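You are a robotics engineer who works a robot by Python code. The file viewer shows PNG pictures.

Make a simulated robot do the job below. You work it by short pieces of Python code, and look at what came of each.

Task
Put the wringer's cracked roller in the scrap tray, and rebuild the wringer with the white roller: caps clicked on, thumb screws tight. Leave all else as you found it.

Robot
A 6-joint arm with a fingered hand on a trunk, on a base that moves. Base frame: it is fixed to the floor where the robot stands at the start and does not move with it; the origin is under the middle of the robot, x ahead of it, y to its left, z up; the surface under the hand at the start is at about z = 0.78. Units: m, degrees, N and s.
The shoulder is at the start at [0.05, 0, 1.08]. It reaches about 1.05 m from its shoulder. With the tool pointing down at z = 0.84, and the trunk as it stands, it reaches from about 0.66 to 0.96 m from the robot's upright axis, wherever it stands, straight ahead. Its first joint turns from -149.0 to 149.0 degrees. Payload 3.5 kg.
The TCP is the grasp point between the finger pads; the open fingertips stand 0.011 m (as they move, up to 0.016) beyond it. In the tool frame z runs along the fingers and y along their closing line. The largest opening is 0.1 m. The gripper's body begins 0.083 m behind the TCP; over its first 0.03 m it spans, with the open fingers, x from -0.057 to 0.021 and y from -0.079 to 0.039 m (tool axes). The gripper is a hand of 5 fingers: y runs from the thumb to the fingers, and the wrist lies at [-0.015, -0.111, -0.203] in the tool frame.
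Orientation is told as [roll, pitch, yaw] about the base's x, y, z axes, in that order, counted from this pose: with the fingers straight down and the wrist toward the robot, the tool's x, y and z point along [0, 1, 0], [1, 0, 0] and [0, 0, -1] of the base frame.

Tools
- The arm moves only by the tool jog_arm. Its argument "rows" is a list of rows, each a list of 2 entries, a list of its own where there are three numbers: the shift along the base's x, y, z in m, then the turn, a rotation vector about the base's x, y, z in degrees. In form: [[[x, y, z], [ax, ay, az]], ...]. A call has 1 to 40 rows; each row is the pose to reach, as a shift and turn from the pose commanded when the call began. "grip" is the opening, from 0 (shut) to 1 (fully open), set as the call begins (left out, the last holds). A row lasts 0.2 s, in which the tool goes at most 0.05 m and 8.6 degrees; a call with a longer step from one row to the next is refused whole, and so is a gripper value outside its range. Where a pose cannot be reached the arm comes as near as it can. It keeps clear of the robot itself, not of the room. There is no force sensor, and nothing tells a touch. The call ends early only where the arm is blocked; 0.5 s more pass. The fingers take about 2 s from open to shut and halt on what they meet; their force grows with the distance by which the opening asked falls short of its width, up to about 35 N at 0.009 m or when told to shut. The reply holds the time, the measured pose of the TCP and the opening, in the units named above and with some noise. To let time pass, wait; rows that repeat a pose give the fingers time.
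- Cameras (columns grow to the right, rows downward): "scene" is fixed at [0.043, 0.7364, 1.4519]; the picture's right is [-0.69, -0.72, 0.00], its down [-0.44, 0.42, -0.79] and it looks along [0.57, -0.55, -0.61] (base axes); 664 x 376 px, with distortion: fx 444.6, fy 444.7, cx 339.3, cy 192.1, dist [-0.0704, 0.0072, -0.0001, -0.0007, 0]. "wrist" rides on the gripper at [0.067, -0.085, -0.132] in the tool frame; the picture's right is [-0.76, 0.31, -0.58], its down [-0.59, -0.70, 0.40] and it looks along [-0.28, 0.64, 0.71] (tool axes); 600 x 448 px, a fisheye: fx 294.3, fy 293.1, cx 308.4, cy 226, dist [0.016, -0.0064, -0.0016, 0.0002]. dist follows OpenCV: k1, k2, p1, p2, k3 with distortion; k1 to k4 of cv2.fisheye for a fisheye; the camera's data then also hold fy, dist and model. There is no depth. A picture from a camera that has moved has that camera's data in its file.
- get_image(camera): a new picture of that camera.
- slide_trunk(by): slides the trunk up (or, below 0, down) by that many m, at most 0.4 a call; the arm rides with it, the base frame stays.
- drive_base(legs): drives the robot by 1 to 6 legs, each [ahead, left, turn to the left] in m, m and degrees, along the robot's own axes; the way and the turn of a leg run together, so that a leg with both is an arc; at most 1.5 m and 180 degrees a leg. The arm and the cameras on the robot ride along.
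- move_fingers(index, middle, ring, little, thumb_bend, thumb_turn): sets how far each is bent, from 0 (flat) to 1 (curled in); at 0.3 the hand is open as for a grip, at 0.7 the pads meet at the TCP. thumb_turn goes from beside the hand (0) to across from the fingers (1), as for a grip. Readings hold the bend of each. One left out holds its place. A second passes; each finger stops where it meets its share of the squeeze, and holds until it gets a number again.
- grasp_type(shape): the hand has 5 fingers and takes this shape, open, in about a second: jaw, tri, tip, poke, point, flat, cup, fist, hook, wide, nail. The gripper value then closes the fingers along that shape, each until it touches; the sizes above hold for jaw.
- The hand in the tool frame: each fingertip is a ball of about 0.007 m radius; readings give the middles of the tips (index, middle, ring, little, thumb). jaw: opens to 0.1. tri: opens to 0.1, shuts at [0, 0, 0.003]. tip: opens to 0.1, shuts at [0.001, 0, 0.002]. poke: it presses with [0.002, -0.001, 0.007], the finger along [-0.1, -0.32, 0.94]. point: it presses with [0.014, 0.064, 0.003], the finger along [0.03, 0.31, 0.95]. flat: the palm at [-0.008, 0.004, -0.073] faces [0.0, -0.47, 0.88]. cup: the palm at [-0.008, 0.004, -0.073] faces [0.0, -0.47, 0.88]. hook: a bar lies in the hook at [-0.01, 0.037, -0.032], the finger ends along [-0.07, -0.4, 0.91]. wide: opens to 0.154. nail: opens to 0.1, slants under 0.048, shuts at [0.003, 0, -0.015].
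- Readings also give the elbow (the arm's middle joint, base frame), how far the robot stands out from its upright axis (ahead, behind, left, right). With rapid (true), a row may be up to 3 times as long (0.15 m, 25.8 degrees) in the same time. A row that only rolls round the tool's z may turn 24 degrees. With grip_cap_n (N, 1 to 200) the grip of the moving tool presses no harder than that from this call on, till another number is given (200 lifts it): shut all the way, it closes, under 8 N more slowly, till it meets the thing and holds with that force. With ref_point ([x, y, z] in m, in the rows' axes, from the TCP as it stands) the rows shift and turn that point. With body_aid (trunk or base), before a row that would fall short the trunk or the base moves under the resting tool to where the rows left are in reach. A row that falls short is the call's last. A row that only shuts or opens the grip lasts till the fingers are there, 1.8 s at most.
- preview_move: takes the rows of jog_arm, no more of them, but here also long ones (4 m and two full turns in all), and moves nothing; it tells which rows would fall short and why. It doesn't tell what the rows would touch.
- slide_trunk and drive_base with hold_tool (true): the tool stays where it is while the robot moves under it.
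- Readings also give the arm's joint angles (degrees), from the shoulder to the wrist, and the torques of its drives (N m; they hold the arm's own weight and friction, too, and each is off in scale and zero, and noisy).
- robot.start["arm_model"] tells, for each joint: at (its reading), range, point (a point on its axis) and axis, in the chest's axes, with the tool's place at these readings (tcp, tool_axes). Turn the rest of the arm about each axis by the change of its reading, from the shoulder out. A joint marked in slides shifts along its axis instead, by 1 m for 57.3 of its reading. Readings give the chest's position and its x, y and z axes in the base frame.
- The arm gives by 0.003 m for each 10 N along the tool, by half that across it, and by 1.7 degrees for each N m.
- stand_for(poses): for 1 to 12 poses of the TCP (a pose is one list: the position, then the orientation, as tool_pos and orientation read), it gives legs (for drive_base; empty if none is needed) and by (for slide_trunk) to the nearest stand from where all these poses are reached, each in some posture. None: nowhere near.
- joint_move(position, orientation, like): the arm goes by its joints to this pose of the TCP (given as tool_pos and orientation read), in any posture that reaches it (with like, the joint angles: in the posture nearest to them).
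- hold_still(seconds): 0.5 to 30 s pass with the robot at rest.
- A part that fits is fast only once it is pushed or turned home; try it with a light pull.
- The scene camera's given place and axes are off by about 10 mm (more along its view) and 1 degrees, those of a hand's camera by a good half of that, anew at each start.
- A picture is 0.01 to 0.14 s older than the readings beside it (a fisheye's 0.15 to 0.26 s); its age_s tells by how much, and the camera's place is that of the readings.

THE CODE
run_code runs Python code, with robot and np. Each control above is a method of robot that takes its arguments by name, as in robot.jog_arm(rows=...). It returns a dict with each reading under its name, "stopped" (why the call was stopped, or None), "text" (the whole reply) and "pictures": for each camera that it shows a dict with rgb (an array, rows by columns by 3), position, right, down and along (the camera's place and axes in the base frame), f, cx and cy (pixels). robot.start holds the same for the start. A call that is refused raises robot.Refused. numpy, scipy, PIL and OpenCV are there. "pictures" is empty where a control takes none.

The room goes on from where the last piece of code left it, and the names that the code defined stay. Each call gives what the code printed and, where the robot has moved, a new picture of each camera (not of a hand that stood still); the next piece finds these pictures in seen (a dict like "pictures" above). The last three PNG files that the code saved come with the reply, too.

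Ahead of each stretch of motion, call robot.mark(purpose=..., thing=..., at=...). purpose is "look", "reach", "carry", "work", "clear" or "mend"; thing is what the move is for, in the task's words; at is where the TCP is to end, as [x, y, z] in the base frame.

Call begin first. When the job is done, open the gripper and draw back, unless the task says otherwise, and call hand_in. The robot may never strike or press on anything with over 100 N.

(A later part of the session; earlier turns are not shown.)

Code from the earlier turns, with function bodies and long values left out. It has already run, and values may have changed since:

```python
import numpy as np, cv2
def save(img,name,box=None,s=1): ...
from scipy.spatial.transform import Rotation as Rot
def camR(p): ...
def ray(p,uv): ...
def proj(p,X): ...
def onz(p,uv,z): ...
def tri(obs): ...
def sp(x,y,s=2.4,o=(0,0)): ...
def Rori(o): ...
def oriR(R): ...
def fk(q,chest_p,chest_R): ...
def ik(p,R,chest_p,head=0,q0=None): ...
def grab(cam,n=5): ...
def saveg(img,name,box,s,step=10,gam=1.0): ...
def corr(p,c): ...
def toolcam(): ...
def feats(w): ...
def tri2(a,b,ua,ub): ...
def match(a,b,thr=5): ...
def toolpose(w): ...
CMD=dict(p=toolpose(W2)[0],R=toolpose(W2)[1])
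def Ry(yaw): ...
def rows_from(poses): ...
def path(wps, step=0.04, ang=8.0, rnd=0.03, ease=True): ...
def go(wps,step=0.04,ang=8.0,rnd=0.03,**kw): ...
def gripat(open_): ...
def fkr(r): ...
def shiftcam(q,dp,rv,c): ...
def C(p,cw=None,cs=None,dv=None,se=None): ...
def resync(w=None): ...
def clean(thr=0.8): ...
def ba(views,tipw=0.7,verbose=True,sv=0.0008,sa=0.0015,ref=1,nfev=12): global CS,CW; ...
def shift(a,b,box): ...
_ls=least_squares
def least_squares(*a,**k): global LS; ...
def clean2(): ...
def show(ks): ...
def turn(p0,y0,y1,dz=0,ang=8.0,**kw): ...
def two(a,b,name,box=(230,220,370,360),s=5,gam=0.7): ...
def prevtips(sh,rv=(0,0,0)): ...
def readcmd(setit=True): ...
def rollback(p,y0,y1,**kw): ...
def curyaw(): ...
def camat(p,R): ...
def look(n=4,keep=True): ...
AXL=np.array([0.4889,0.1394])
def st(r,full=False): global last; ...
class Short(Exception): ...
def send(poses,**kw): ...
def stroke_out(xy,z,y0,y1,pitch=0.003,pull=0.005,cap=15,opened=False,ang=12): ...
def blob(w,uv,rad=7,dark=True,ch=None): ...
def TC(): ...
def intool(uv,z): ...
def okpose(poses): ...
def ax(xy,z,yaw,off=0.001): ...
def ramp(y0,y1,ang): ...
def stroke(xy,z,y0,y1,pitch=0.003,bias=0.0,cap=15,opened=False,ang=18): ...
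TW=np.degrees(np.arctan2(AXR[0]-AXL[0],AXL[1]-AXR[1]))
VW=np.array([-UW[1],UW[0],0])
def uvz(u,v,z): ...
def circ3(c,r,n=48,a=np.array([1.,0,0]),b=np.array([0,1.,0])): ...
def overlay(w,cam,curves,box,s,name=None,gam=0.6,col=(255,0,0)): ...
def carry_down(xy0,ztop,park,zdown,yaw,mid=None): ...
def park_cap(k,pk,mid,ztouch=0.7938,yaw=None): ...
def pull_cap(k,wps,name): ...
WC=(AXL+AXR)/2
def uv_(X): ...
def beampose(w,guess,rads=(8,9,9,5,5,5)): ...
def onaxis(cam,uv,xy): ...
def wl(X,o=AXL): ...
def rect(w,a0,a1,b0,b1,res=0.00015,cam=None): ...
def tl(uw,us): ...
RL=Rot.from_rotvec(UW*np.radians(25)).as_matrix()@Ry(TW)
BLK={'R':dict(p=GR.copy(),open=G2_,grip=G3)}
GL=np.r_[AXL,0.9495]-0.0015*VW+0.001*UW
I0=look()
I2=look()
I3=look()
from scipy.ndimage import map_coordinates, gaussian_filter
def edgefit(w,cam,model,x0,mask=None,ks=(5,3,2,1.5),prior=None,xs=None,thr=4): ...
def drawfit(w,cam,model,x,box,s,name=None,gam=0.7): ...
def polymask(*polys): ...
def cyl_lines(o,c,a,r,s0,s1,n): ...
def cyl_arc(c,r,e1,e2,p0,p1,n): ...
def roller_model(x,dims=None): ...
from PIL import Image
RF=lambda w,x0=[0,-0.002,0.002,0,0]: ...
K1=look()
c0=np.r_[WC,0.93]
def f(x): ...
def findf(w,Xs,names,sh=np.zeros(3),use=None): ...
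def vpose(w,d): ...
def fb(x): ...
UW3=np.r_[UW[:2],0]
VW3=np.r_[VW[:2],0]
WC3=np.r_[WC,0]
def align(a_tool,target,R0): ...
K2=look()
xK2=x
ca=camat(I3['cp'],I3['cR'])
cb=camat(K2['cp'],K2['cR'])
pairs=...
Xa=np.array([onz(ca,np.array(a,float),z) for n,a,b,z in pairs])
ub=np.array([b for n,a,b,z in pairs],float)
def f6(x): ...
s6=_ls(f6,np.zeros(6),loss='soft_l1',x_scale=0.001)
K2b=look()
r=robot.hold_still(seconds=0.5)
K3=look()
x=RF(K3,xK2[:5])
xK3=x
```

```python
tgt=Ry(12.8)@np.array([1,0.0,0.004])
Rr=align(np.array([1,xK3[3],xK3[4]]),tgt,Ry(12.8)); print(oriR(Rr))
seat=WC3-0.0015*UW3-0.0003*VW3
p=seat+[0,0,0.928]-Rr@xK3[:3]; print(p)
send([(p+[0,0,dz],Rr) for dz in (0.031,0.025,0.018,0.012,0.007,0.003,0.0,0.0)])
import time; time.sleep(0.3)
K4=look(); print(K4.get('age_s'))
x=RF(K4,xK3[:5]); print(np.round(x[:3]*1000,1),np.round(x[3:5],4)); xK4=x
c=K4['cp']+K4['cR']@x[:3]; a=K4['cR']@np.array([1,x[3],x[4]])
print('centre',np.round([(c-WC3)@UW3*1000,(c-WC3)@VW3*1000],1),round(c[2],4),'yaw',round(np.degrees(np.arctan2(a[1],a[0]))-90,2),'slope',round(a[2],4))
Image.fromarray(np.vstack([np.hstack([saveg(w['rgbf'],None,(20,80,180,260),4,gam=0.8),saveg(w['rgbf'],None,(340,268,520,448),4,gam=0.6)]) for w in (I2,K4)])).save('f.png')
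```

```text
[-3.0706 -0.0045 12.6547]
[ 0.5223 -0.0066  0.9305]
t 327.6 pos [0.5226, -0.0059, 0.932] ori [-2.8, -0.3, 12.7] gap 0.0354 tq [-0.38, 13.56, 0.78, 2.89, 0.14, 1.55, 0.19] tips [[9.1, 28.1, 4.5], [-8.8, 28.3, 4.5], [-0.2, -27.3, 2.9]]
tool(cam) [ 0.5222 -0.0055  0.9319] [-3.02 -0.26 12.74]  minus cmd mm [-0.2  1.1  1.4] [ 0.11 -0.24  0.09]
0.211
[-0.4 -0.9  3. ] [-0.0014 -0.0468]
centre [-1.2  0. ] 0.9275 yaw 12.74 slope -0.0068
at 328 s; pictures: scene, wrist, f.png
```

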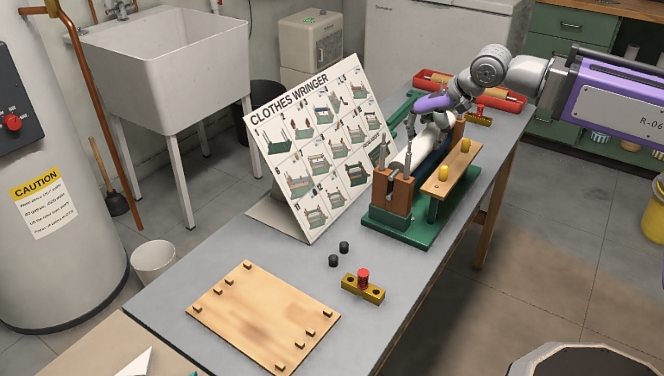

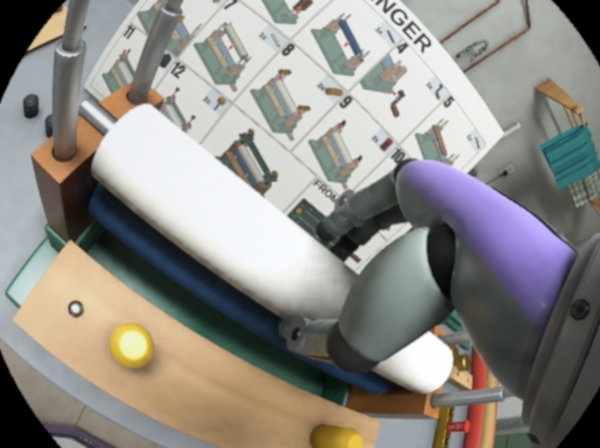

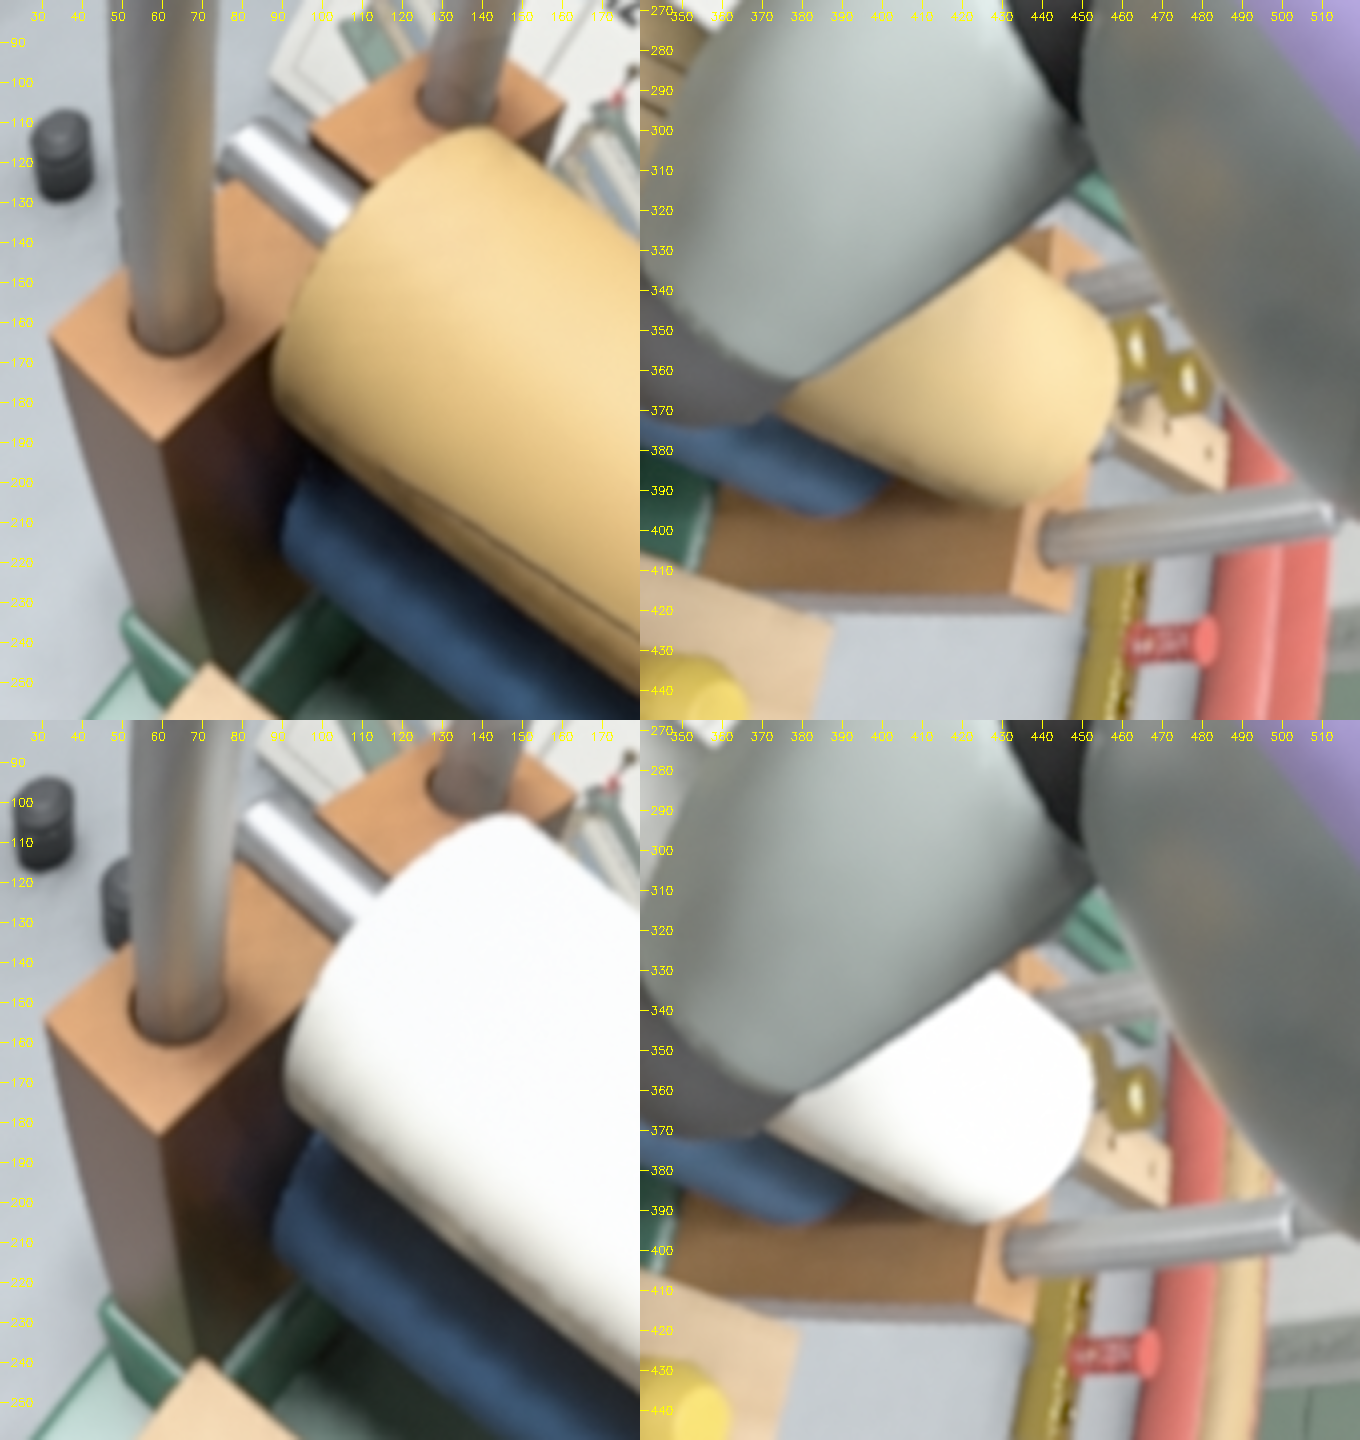

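```python
for k in 'LR':
    for n,v in BLK[k].items():
        if isinstance(v,dict) and 'cp' in v: print(k,n,v['cp'],np.round(oriR(v['cR']),2),v['tp'],v['r']['finger_gap'],v.get('stand'))
        elif isinstance(v,dict): print(k,n,'scene')
        else: print(k,n,v)
print(oriR(RL),RL)
Image.fromarray(np.vstack([np.hstack([saveg(BLK[k][n]['rgbf'],None,(120,110,440,420),1.4,gam=0.8,step=20) for n in ('open','grip','up','rel')]) for k in 'LR'])).save('f.png')
```

```text
L p [0.4902 0.1382 0.9495]
L open [0.4902 0.1382 0.9495] [25.    0.   13.03] [0.4899 0.138  0.9481] 0.1 1
L grip [0.4902 0.1382 0.9495] [25.    0.   13.03] [0.4897 0.1381 0.9488] 0.0833 1
L up [0.4902 0.1382 1.0475] [25.    0.   13.03] [0.4883 0.1394 1.0466] 0.0822 1
L upS scene
L rel [0.4026 0.3135 0.7975] [25.    0.   13.03] [0.4025 0.3132 0.7979] 0.0998 1
L park [0.4026 0.3135 0.7975]
R p [ 0.558  -0.1547  0.9505]
R open [ 0.558  -0.1547  0.9505] [25.    0.   13.03] [ 0.5575 -0.156   0.9501] 0.1 1
R grip [ 0.558  -0.1547  0.9505] [25.    0.   13.03] [ 0.5581 -0.1559  0.9507] 0.0825 1
R mid [ 0.558  -0.1547  0.9805] [25.    0.   13.03] [ 0.5581 -0.1548  0.9787] 0.0787 1
R up [ 0.558  -0.1547  1.0475] [25.    0.   13.03] [ 0.5586 -0.1537  1.0481] 0.0773 1
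R upS scene
R rel [ 0.6212 -0.4413  0.7995] [25.    0.   13.03] [ 0.6215 -0.4413  0.7987] 0.1 1
R park [ 0.6212 -0.4413  0.7995]
[25.      0.     13.0332] [[-0.2044  0.9742 -0.0953]
 [ 0.883   0.2255  0.4117]
 [ 0.4226 -0.     -0.9063]]
at 328 s; pictures: f.png
```

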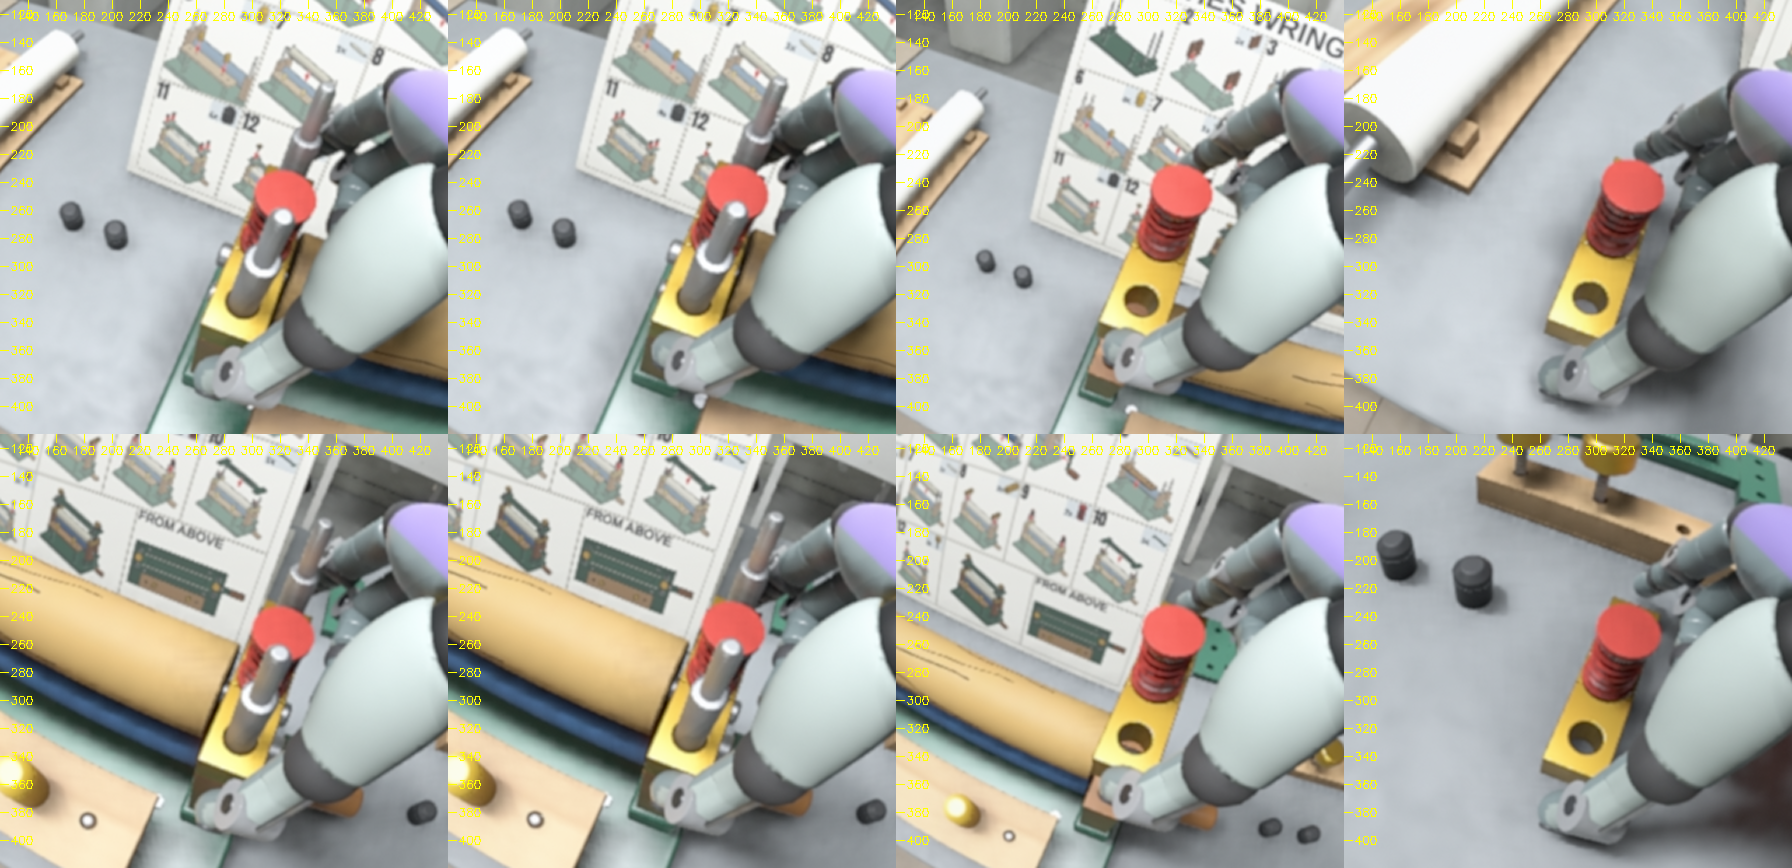

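```python
def settle():
    global last
    r=robot.hold_still(seconds=0.5); st(r); return r
robot.mark(purpose='clear',thing='white roller',at=list(np.r_[WC,1.03]))
p0=CMD['p'].copy()
send([(p0,CMD['R'])],grip=0.74)
go([(p0+[0,0,0.04],None,0.025),(np.r_[WC,1.03],TW,0.04)],ang=3)
PL=BLK['L']['park']
robot.mark(purpose='reach',thing='left bearing block',at=list(PL))
st(robot.grasp_type(shape='tip'))
K5=look()
x=RF(K5,[0,-0.0015,0.1017,0,0]); c=K5['cp']+K5['cR']@x[:3]; a=K5['cR']@np.array([1,x[3],x[4]])
print('centre',np.round([(c-WC3)@UW3*1000,(c-WC3)@VW3*1000],1),round(c[2],4),'yaw',round(np.degrees(np.arctan2(a[1],a[0]))-90,2),'slope',round(a[2],4))
Image.fromarray(np.hstack([saveg(w['rgbf'],None,(20,100,470,448),2,gam=0.8,step=20) for w in (I0,K5)])).save('f.png')
wps=[(np.r_[AXL-0.03*VW[:2],1.075],Rori([10,0,TW]),0.04),(PL+[0,0,0.24]-0.04*VW3,RL,0.045),(PL+[0,0,0.06],RL,0.04)]
ps=path(wps,ang=6,rnd=0.05)
print(okpose(ps)); print([uv_(p).tolist() for p,R in ps])
```

```text
t 329.4 pos [0.5208, -0.0063, 0.9312] ori [-3.0, -0.2, 12.6] gap 0.0719 tq [-0.43, 10.04, 1.05, 2.43, 0.12, 0.61, 0.14] tips [[9.3, 43.2, 3.7], [-9.4, 43.8, 3.9], [0.7, -44.7, 3.3]]
t 331.4 pos [0.5213, -0.0064, 1.0318] ori [-0.3, 0.1, 12.8] gap 0.0719 tq [-0.14, 10.03, 1.06, 8.48, 0.17, 0.67, 0.24] tips [[9.3, 43.2, 3.7], [-9.4, 43.8, 3.9], [0.7, -44.7, 3.3]]
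t 332.3 pos [0.5212, -0.0064, 1.0318] ori [-0.3, 0.1, 12.9] gap 0.0998 tq [0.48, 9.96, 0.99, 9.27, 0.18, 0.61, 0.16] tips [[1.4, 55.4, 0.0], [-9.6, -9.7, -28.6], [0.1, -57.3, 2.9]]
tool(cam) [ 0.5219 -0.0064  1.0308] [-0.26  0.01 12.89]  minus cmd mm [-0.9  0.7  0.8] [-0.25 -0.04 -0.14]
centre [-2.1 -0.2] 0.9289 yaw 13.1 slope -0.0011
(True, 'every row is in reach')
[[0.5067, -0.1125, 1.0365], [0.507, -0.0779, 1.0494], [0.5071, -0.0433, 1.0618], [0.5046, -0.0084, 1.0682], [0.4979, 0.031, 1.0664], [0.4884, 0.0706, 1.0583], [0.4789, 0.1102, 1.05], [0.4704, 0.1468, 1.0385], [0.4658, 0.1702, 1.0158], [0.4647, 0.182, 0.9837], [0.4648, 0.19, 0.9477], [0.4649, 0.198, 0.9116], [0.465, 0.206, 0.8755], [0.465, 0.21, 0.8575]]
at 332 s; pictures: scene, wrist, f.png
```

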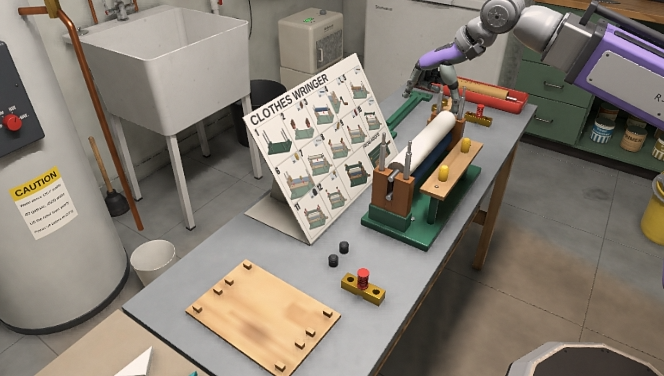

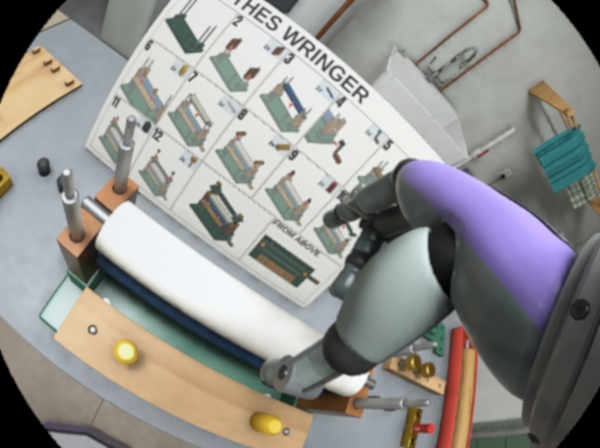

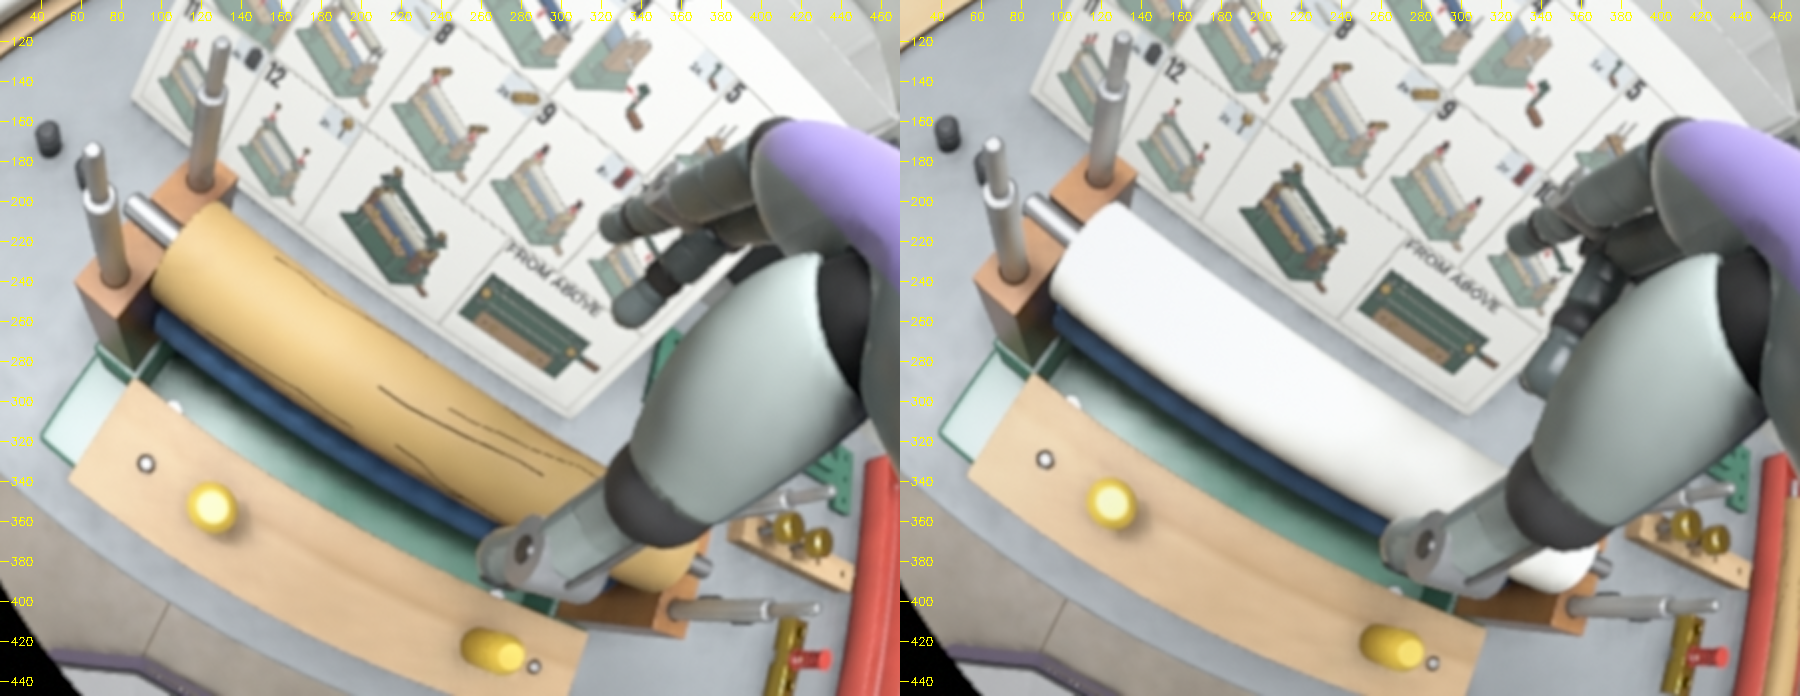

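```python
wps=[(np.r_[AXL-0.03*VW[:2],1.075],Rori([10,0,TW]),0.04),(PL+[0,0,0.24]-0.04*VW3,RL,0.045),(PL+[0,0,0.07],RL,0.04),(PL,RL,0.02)]
ps=path(wps,ang=6,rnd=0.05)
send(ps+[ps[-1]])
L0=look()
two(BLK['L']['rel'],L0,'f.png',box=(240,200,380,400),s=5)
print(shift(BLK['L']['rel'],L0,(260,300,320,355)),shift(BLK['L']['rel'],L0,(300,222,350,290)))
```

```text
t 336.3 pos [0.4014, 0.3153, 0.7971] ori [24.8, -0.1, 13.2] gap 0.0997 tq [0.07, 11.27, 0.96, -9.09, 0.09, 0.66, 0.14] tips [[1.4, 55.4, 0.0], [-8.6, -11.3, -31.4], [0.1, -57.3, 2.9]]
tool(cam) [0.402  0.3143 0.7968] [24.84 -0.19 13.27]  minus cmd mm [-0.5  0.9 -0.7] [-0.12 -0.22  0.24]
(array([2.31, 0.32], dtype=float32), 0.982) (array([ 2.99, -0.25], dtype=float32), 0.975)
at 336 s; pictures: scene, wrist, f.png
```

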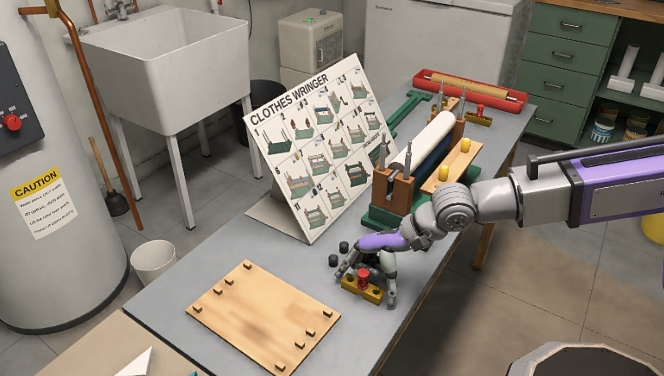

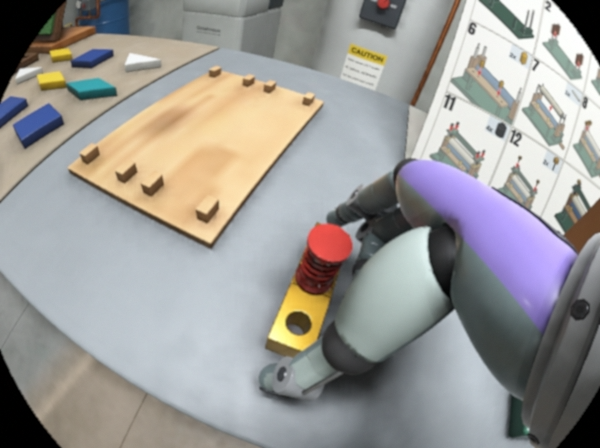

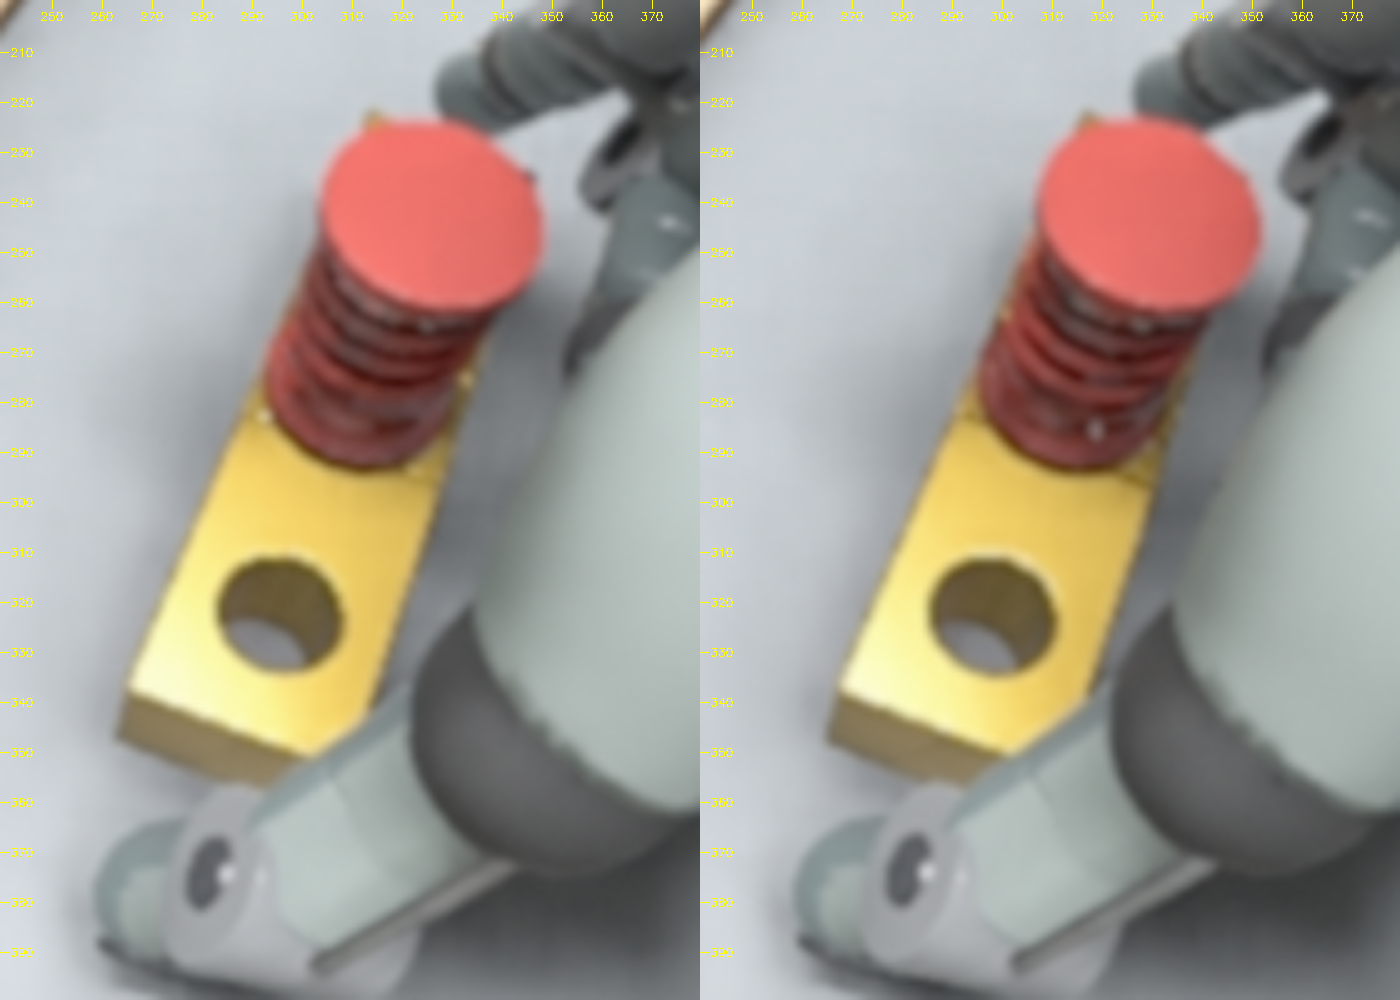

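```python
RZ=Rot.from_euler('z',-TW,degrees=True).as_matrix()
def LC(R=None): return camat(np.zeros(3),RZ@(RL if R is None else R))
def block_model(x):
    # x: u,v,ztop,roll,pitch,yaw, L/2,W/2,rh,xh,H
    L,W_,rh,xh,H=x[6:11]; P=[];T=[]
    for t in np.linspace(-L+0.002,-0.004,14): P.append([t,W_,0]);T.append([1,0,0])
    for t in np.linspace(-L+0.009,-0.004,10): P.append([t,-W_,0]);T.append([1,0,0])
    for t in np.linspace(L-0.005,L-0.002,2): P.append([t,W_,0]);T.append([1,0,0])
    for t in np.linspace(W_-0.002,W_-0.003,2): P.append([L,t,0]);T.append([0,1,0])
    for t in np.linspace(W_-0.002,-0.001,8): P.append([-L,t,0]);T.append([0,1,0])
    for a in np.linspace(0,2*np.pi,28,endpoint=False): P.append([-xh+rh*np.cos(a),rh*np.sin(a),0]);T.append([-np.sin(a),np.cos(a),0])
    Rm=Rot.from_rotvec(x[3:6]).as_matrix()
    return np.array(P)@Rm.T+x[:3],np.array(T)@Rm.T
xsb=np.array([1e-3]*3+[.01]*3+[1e-3]*5)
res={}
ims=[]
for nm,w in (('Lrel',BLK['L']['rel']),('L0',L0),('Rrel',BLK['R']['rel']),('Lup',BLK['L']['up']),('Rup',BLK['R']['up'])):
    x=edgefit(w,LC(),block_model,[0,0,0.005,0,0,0,0.04,0.013,0.006,0.028,0.02],None,ks=(5,3,2,1.5),xs=xsb,prior=[.003,.003,.002,.01,.01,.03,.001,.002,.001,.0001,.001])
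    print(nm,np.round(x[:3]*1000,2),np.round(np.degrees(x[3:6]),2),np.round(x[6:]*1000,2),round(edgefit.info[2],2)); res[nm]=x
    ims.append(drawfit(w,LC(),block_model,x,(250,210,350,365),3.6))
Image.fromarray(np.hstack(ims)).save('f.png')
```

```text
Lrel [-0.48  1.42  4.96] [-0.03  0.02  0.36] [41.59 11.62  6.6  27.99 20.  ] 0.08
L0 [-0.42 -0.07  5.65] [ 0.02 -0.08 -0.1 ] [41.65 11.64  6.64 28.   20.  ] 0.07
Rrel [-1.18 -0.45  6.63] [ 0.06 -0.27 -0.4 ] [36.96 13.74  4.52 28.02 20.  ] 0.13
Lup [-1.69  1.32  4.78] [-0.04 -0.05  0.34] [39.45 11.41  6.42 28.01 20.  ] 0.14
Rup [-0.46  0.08  4.84] [0.01 0.02 0.2 ] [37.34 14.09  5.32 28.   20.  ] 0.14
at 336 s; pictures: f.png
```

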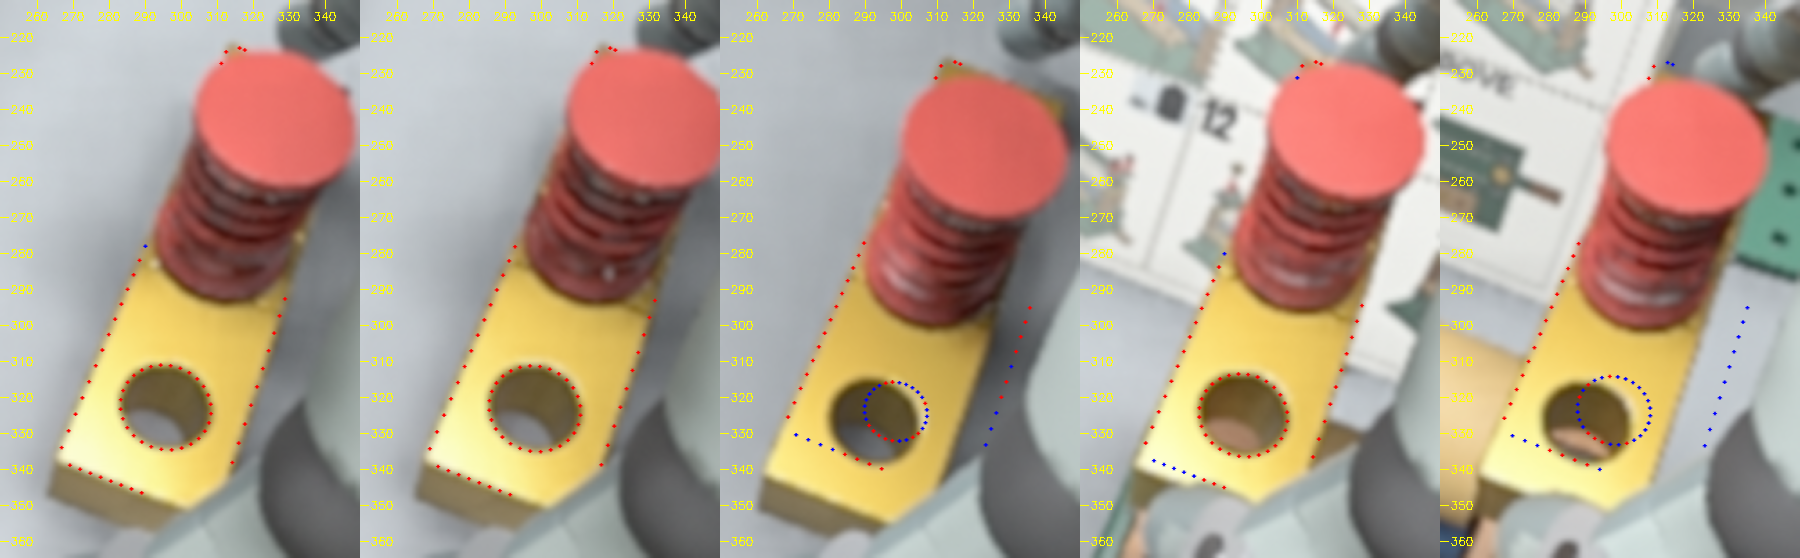

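```python
def bfit(w,R=None,x0=(0,0.001,0.005),show=None,tilt=0.03):
    cam=LC(w['cR'] if R is None else R); img=gaussian_filter(255*(np.clip(w['rgbf'],0,255)/255)**0.7,(0.7,0.7,0))
    G=np.sqrt(sum(np.gradient(img[...,c])[0]**2+np.gradient(img[...,c])[1]**2 for c in range(3)))
    best=None; dims=[0.0416,0.0116,0.0066,0.028,0.02]
    for du in np.arange(-.005,.0051,.0005):
        for dv in np.arange(-.005,.0051,.0005):
            x=np.r_[x0[0]+du,x0[1]+dv,x0[2],0,0,0,dims]; uv=proj(cam,block_model(x)[0]); sc=np.sqrt(map_coordinates(G,[uv[:,1],uv[:,0]],order=1)).sum()
            if best is None or sc>best[0]: best=(sc,x)
    x=edgefit(w,cam,block_model,best[1],None,ks=(3,2,1.5,1.5),xs=xsb,prior=[.003,.003,.002,tilt,tilt,.03,.00005,.00005,.00005,.00005,.001])
    print('block uvz mm',np.round(x[:3]*1000,2),'rpy',np.round(np.degrees(x[3:6]),2),'res',round(edgefit.info[2],2),'n',edgefit.info[0].sum(),'sd',np.round(edgefit.sd[:3]*1000,2),np.round(np.degrees(edgefit.sd[3:6]),2))
    bfit.im=drawfit(w,cam,block_model,x,(240,190,370,375),4)
    return x
ims=[]
for nm,w in (('Lrel',BLK['L']['rel']),('L0',L0),('Rrel',BLK['R']['rel']),('Lup',BLK['L']['up']),('Rup',BLK['R']['up'])):
    print(nm,end=' '); res[nm]=bfit(w)
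pg=PL-0.0013*VW3-0.0003*UW3
send([(pg,RL)]); 
send([(pg,RL)],grip=0.0,grip_cap_n=16)
L1=look(); xL1=bfit(L1); Image.fromarray(bfit.im).save('f.png')
```

```text
Lrel block uvz mm [-0.52  1.42  5.04] rpy [-0.13  0.09  0.36] res 0.07 n 63 sd [0.29 0.08 0.56] [1.28 0.48 0.16]
L0 block uvz mm [-0.63 -0.05  6.09] rpy [-0.02  0.07 -0.09] res 0.07 n 64 sd [0.3  0.09 0.58] [1.27 0.48 0.18]
Rrel block uvz mm [-3.17  1.83  4.27] rpy [ 0.46  0.66 -0.38] res 0.11 n 64 sd [0.31 0.07 0.65] [1.42 0.53 0.16]
Lup block uvz mm [-0.58  1.23  1.65] rpy [-0.51  0.7   0.36] res 0.13 n 61 sd [0.37 0.09 0.74] [1.44 0.55 0.19]
Rup block uvz mm [-2.5   2.68  1.34] rpy [-0.62 -0.09 -0.31] res 0.2 n 59 sd [0.46 0.1  1.14] [1.7  1.43 0.23]
t 336.7 pos [0.4018, 0.314, 0.7968] ori [24.8, -0.1, 13.2] gap 0.0997 tq [0.15, 11.39, 0.72, -9.63, 0.13, 0.8, 0.13] tips [[1.4, 55.4, 0.0], [-8.6, -11.3, -31.4], [0.1, -57.3, 2.9]]
t 338.3 pos [0.4021, 0.3141, 0.7971] ori [24.8, -0.1, 13.2] gap 0.0859 tq [0.07, 10.81, 1.32, -9.28, 0.29, 0.44, 0.03] tips [[1.0, 49.0, 1.0], [-9.2, -13.3, -37.2], [0.5, -45.7, 2.8]]
tool(cam) [0.4013 0.3131 0.7965] [24.9  -0.2  13.23]  minus cmd mm [-1.3  1.  -1. ] [-0.05 -0.21  0.2 ]
block uvz mm [0.69 1.04 5.76] rpy [-0.29 -0.02 -0.05] res 0.1 n 63 sd [0.3  0.09 0.58] [1.32 0.5  0.18]
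at 338 s; pictures: scene, wrist, f.png
```

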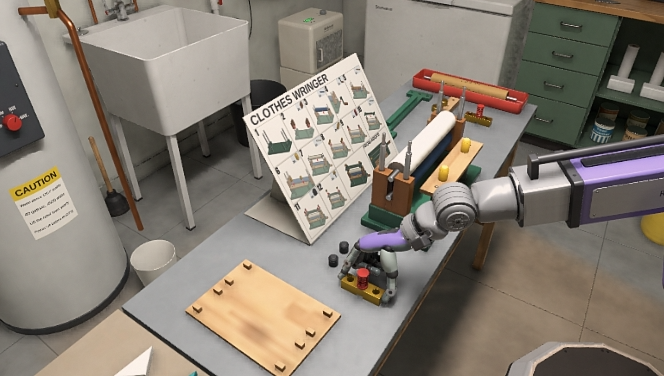

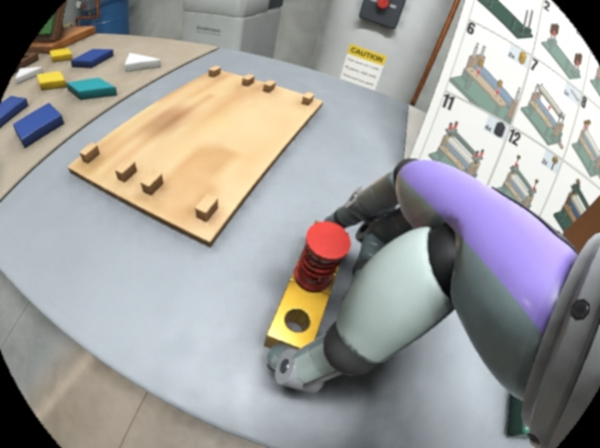

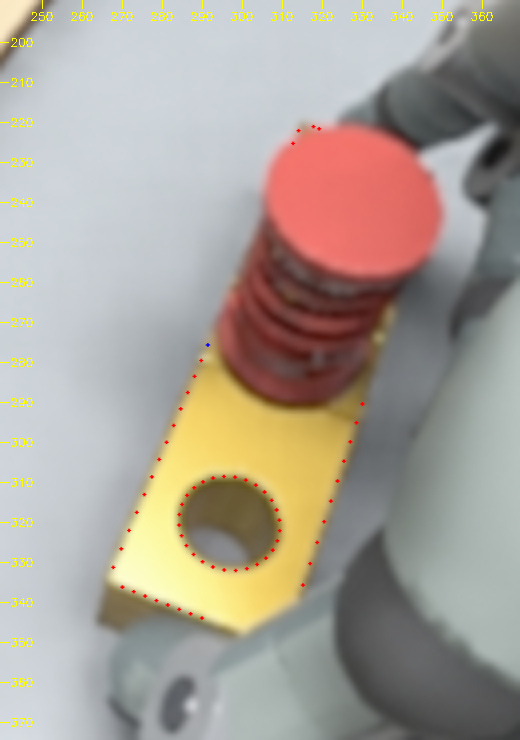

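```python
for nm in ('open','grip'):
    print(nm,end=' '); res['L'+nm]=bfit(BLK['L'][nm])
robot.mark(purpose='carry',thing='left bearing block',at=list(GL))
hov=np.r_[GL[:2],1.0475]
wps=[(pg+[0,0,0.05],RL,0.025),(pg+[0,0,0.235]-0.07*VW3,RL,0.04),(hov+[0,0,0.012]+0.035*VW3,RL,0.035),(hov,RL,0.02)]
ps=path(wps,rnd=0.05); print([uv_(p).tolist() for p,R in ps])
send(ps+[ps[-1]])
L2=look(); xL2=bfit(L2)
Image.fromarray(np.hstack([saveg(BLK['L']['up']['rgbf'],None,(160,190,380,448),4,gam=0.7),saveg(L2['rgbf'],None,(160,190,380,448),4,gam=0.7)])).save('f.png')
```

```text
open block uvz mm [-2.06  1.64  5.73] rpy [-0.7  -4.08 -0.29] res 0.1 n 52 sd [0.37 0.1  1.16] [1.81 2.84 0.21]
grip block uvz mm [-1.45  1.26  5.54] rpy [-2.13  1.25  0.05] res 0.11 n 53 sd [0.33 0.1  0.7 ] [2.23 0.55 0.2 ]
[[0.4647, 0.2087, 0.8096], [0.4647, 0.2084, 0.8338], [0.4646, 0.2026, 0.8634], [0.4645, 0.1889, 0.8997], [0.4644, 0.1752, 0.9361], [0.4642, 0.1615, 0.9724], [0.465, 0.1467, 1.0073], [0.4721, 0.1258, 1.0316], [0.4847, 0.1, 1.0449], [0.5001, 0.0711, 1.054], [0.5087, 0.0464, 1.0563], [0.509, 0.0282, 1.0506], [0.509, 0.019, 1.0475]]
t 341.3 pos [0.4896, 0.138, 1.0481] ori [25.0, 0.0, 13.4] gap 0.0782 tq [0.07, 11.81, 1.25, 9.98, 0.66, 1.08, 0.18] tips [[0.2, 47.0, 2.6], [-7.7, -14.7, -49.2], [0.3, -47.5, 3.4]]
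tool(cam) [0.4903 0.1393 1.048 ] [24.89 -0.2  13.28]  minus cmd mm [0.1 1.1 0.5] [-0.06 -0.22  0.25]
block uvz mm [-1.25  1.25  4.56] rpy [-0.9   0.46 -0.32] res 0.15 n 62 sd [0.34 0.13 0.67] [1.63 0.57 0.27]
at 341 s; pictures: scene, wrist, f.png
```

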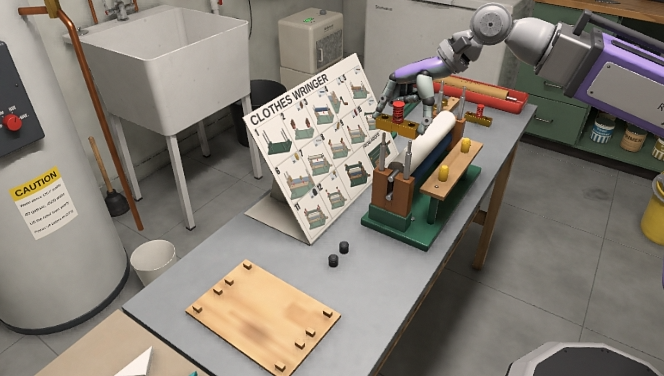

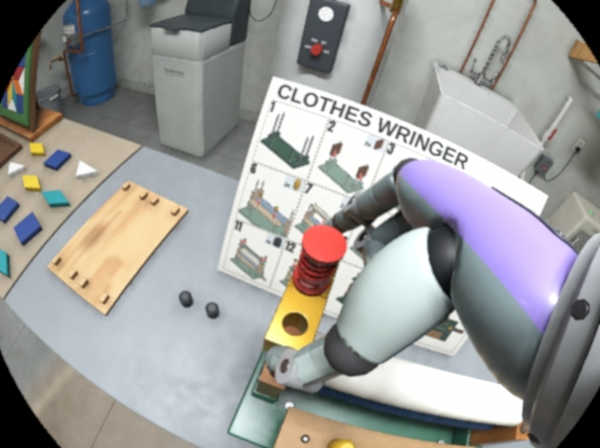

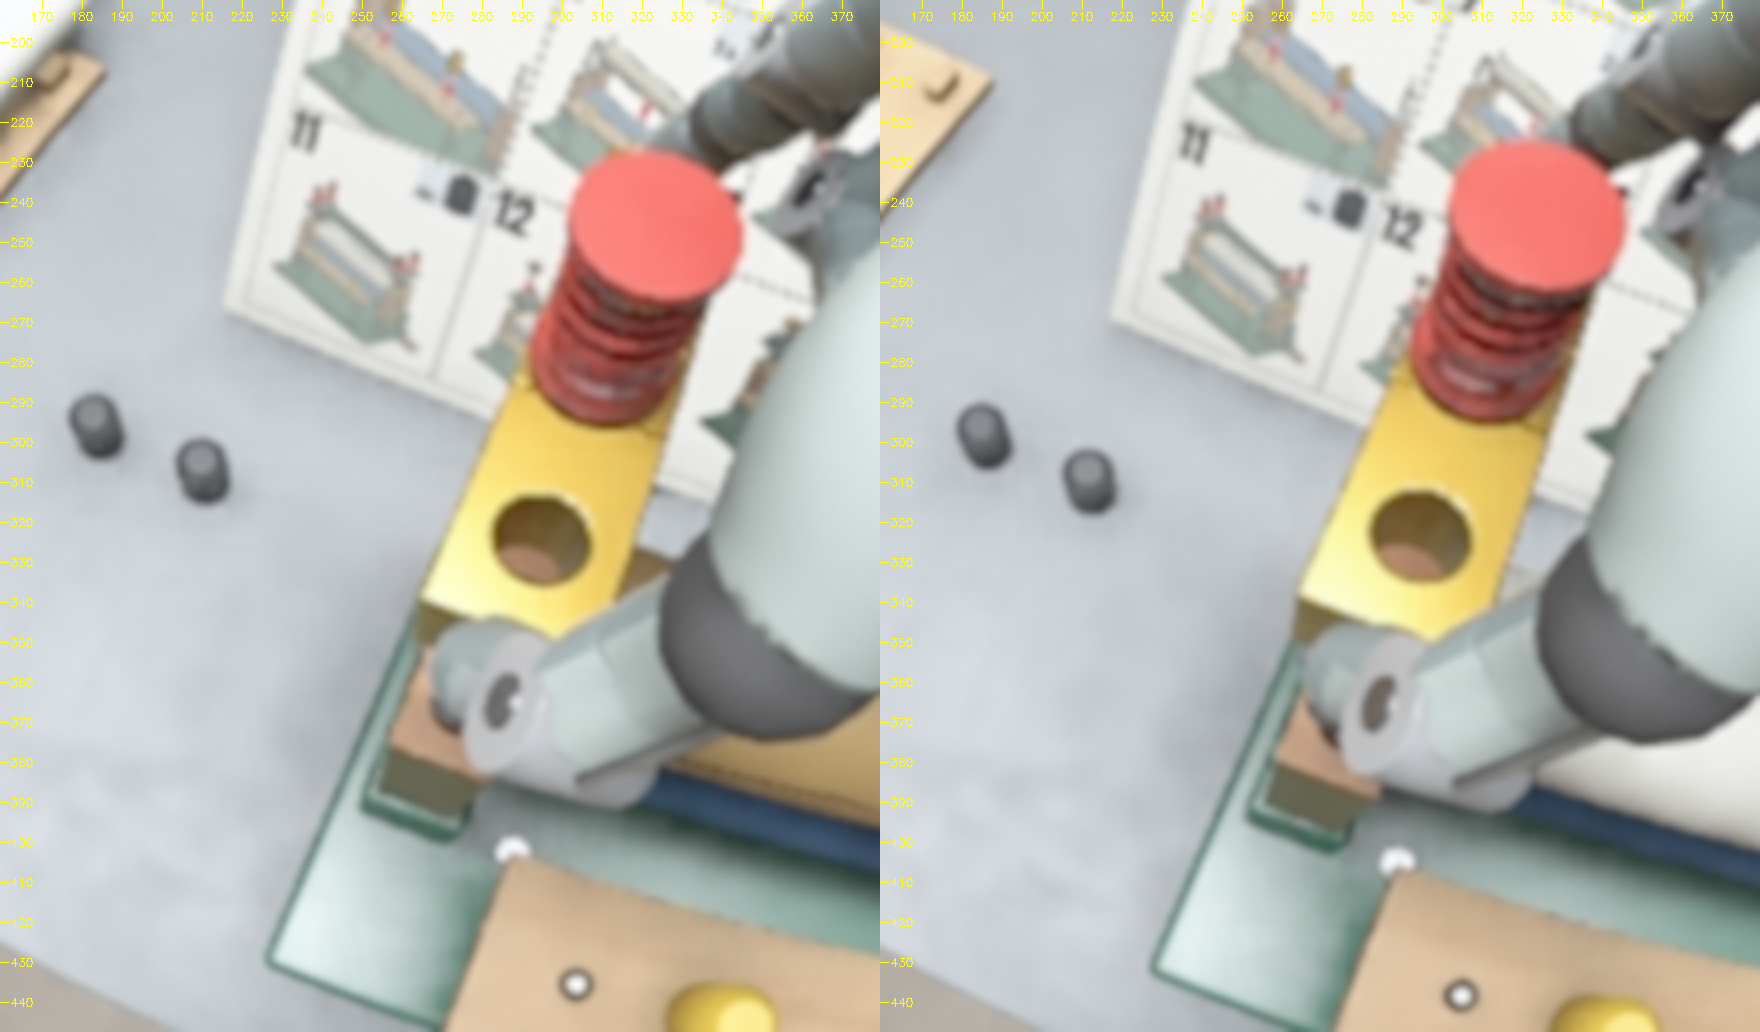

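```python
x=res['L0']; cam=LC()
for h in (0.010,0.012,0.014,0.016): print(h,np.round(proj(cam,np.array([[x[0]-0.0416,x[1]+0.0116,x[2]-h]]))[0],1))
pb=hov-0.0011*VW3
def dz(p,z): return np.r_[p[:2],z]
send([(dz(pb,z),RL) for z in (1.041,1.032,1.024,1.017,1.011,1.008,1.008)])
L3=look(); xL3=bfit(L3)
Image.fromarray(np.hstack([saveg(L3['rgbf'],None,(255,200,355,370),6,gam=0.7),saveg(BLK['L']['grip']['rgbf'],None,(255,200,355,370),6,gam=0.7)])).save('f.png')
```

```text
0.01 [266.1 343. ]
0.012 [265.8 344. ]
0.014 [265.5 345. ]
0.016 [265.3 346. ]
t 342.8 pos [0.4901, 0.1377, 1.0086] ori [25.0, -0.2, 13.3] gap 0.0786 tq [1.2, 11.74, 1.29, 7.23, 0.61, 1.4, 0.2] tips [[0.2, 47.0, 2.6], [-7.7, -14.7, -49.2], [0.3, -47.5, 3.4]]
tool(cam) [0.4916 0.1373 1.008 ] [24.9  -0.18 13.39]  minus cmd mm [1.2 0.2 0. ] [-0.05 -0.2   0.36]
block uvz mm [-1.26  0.99  4.16] rpy [-0.37  1.23 -0.11] res 0.14 n 60 sd [0.4  0.1  0.79] [1.47 0.63 0.21]
at 343 s; pictures: scene, wrist, f.png
```

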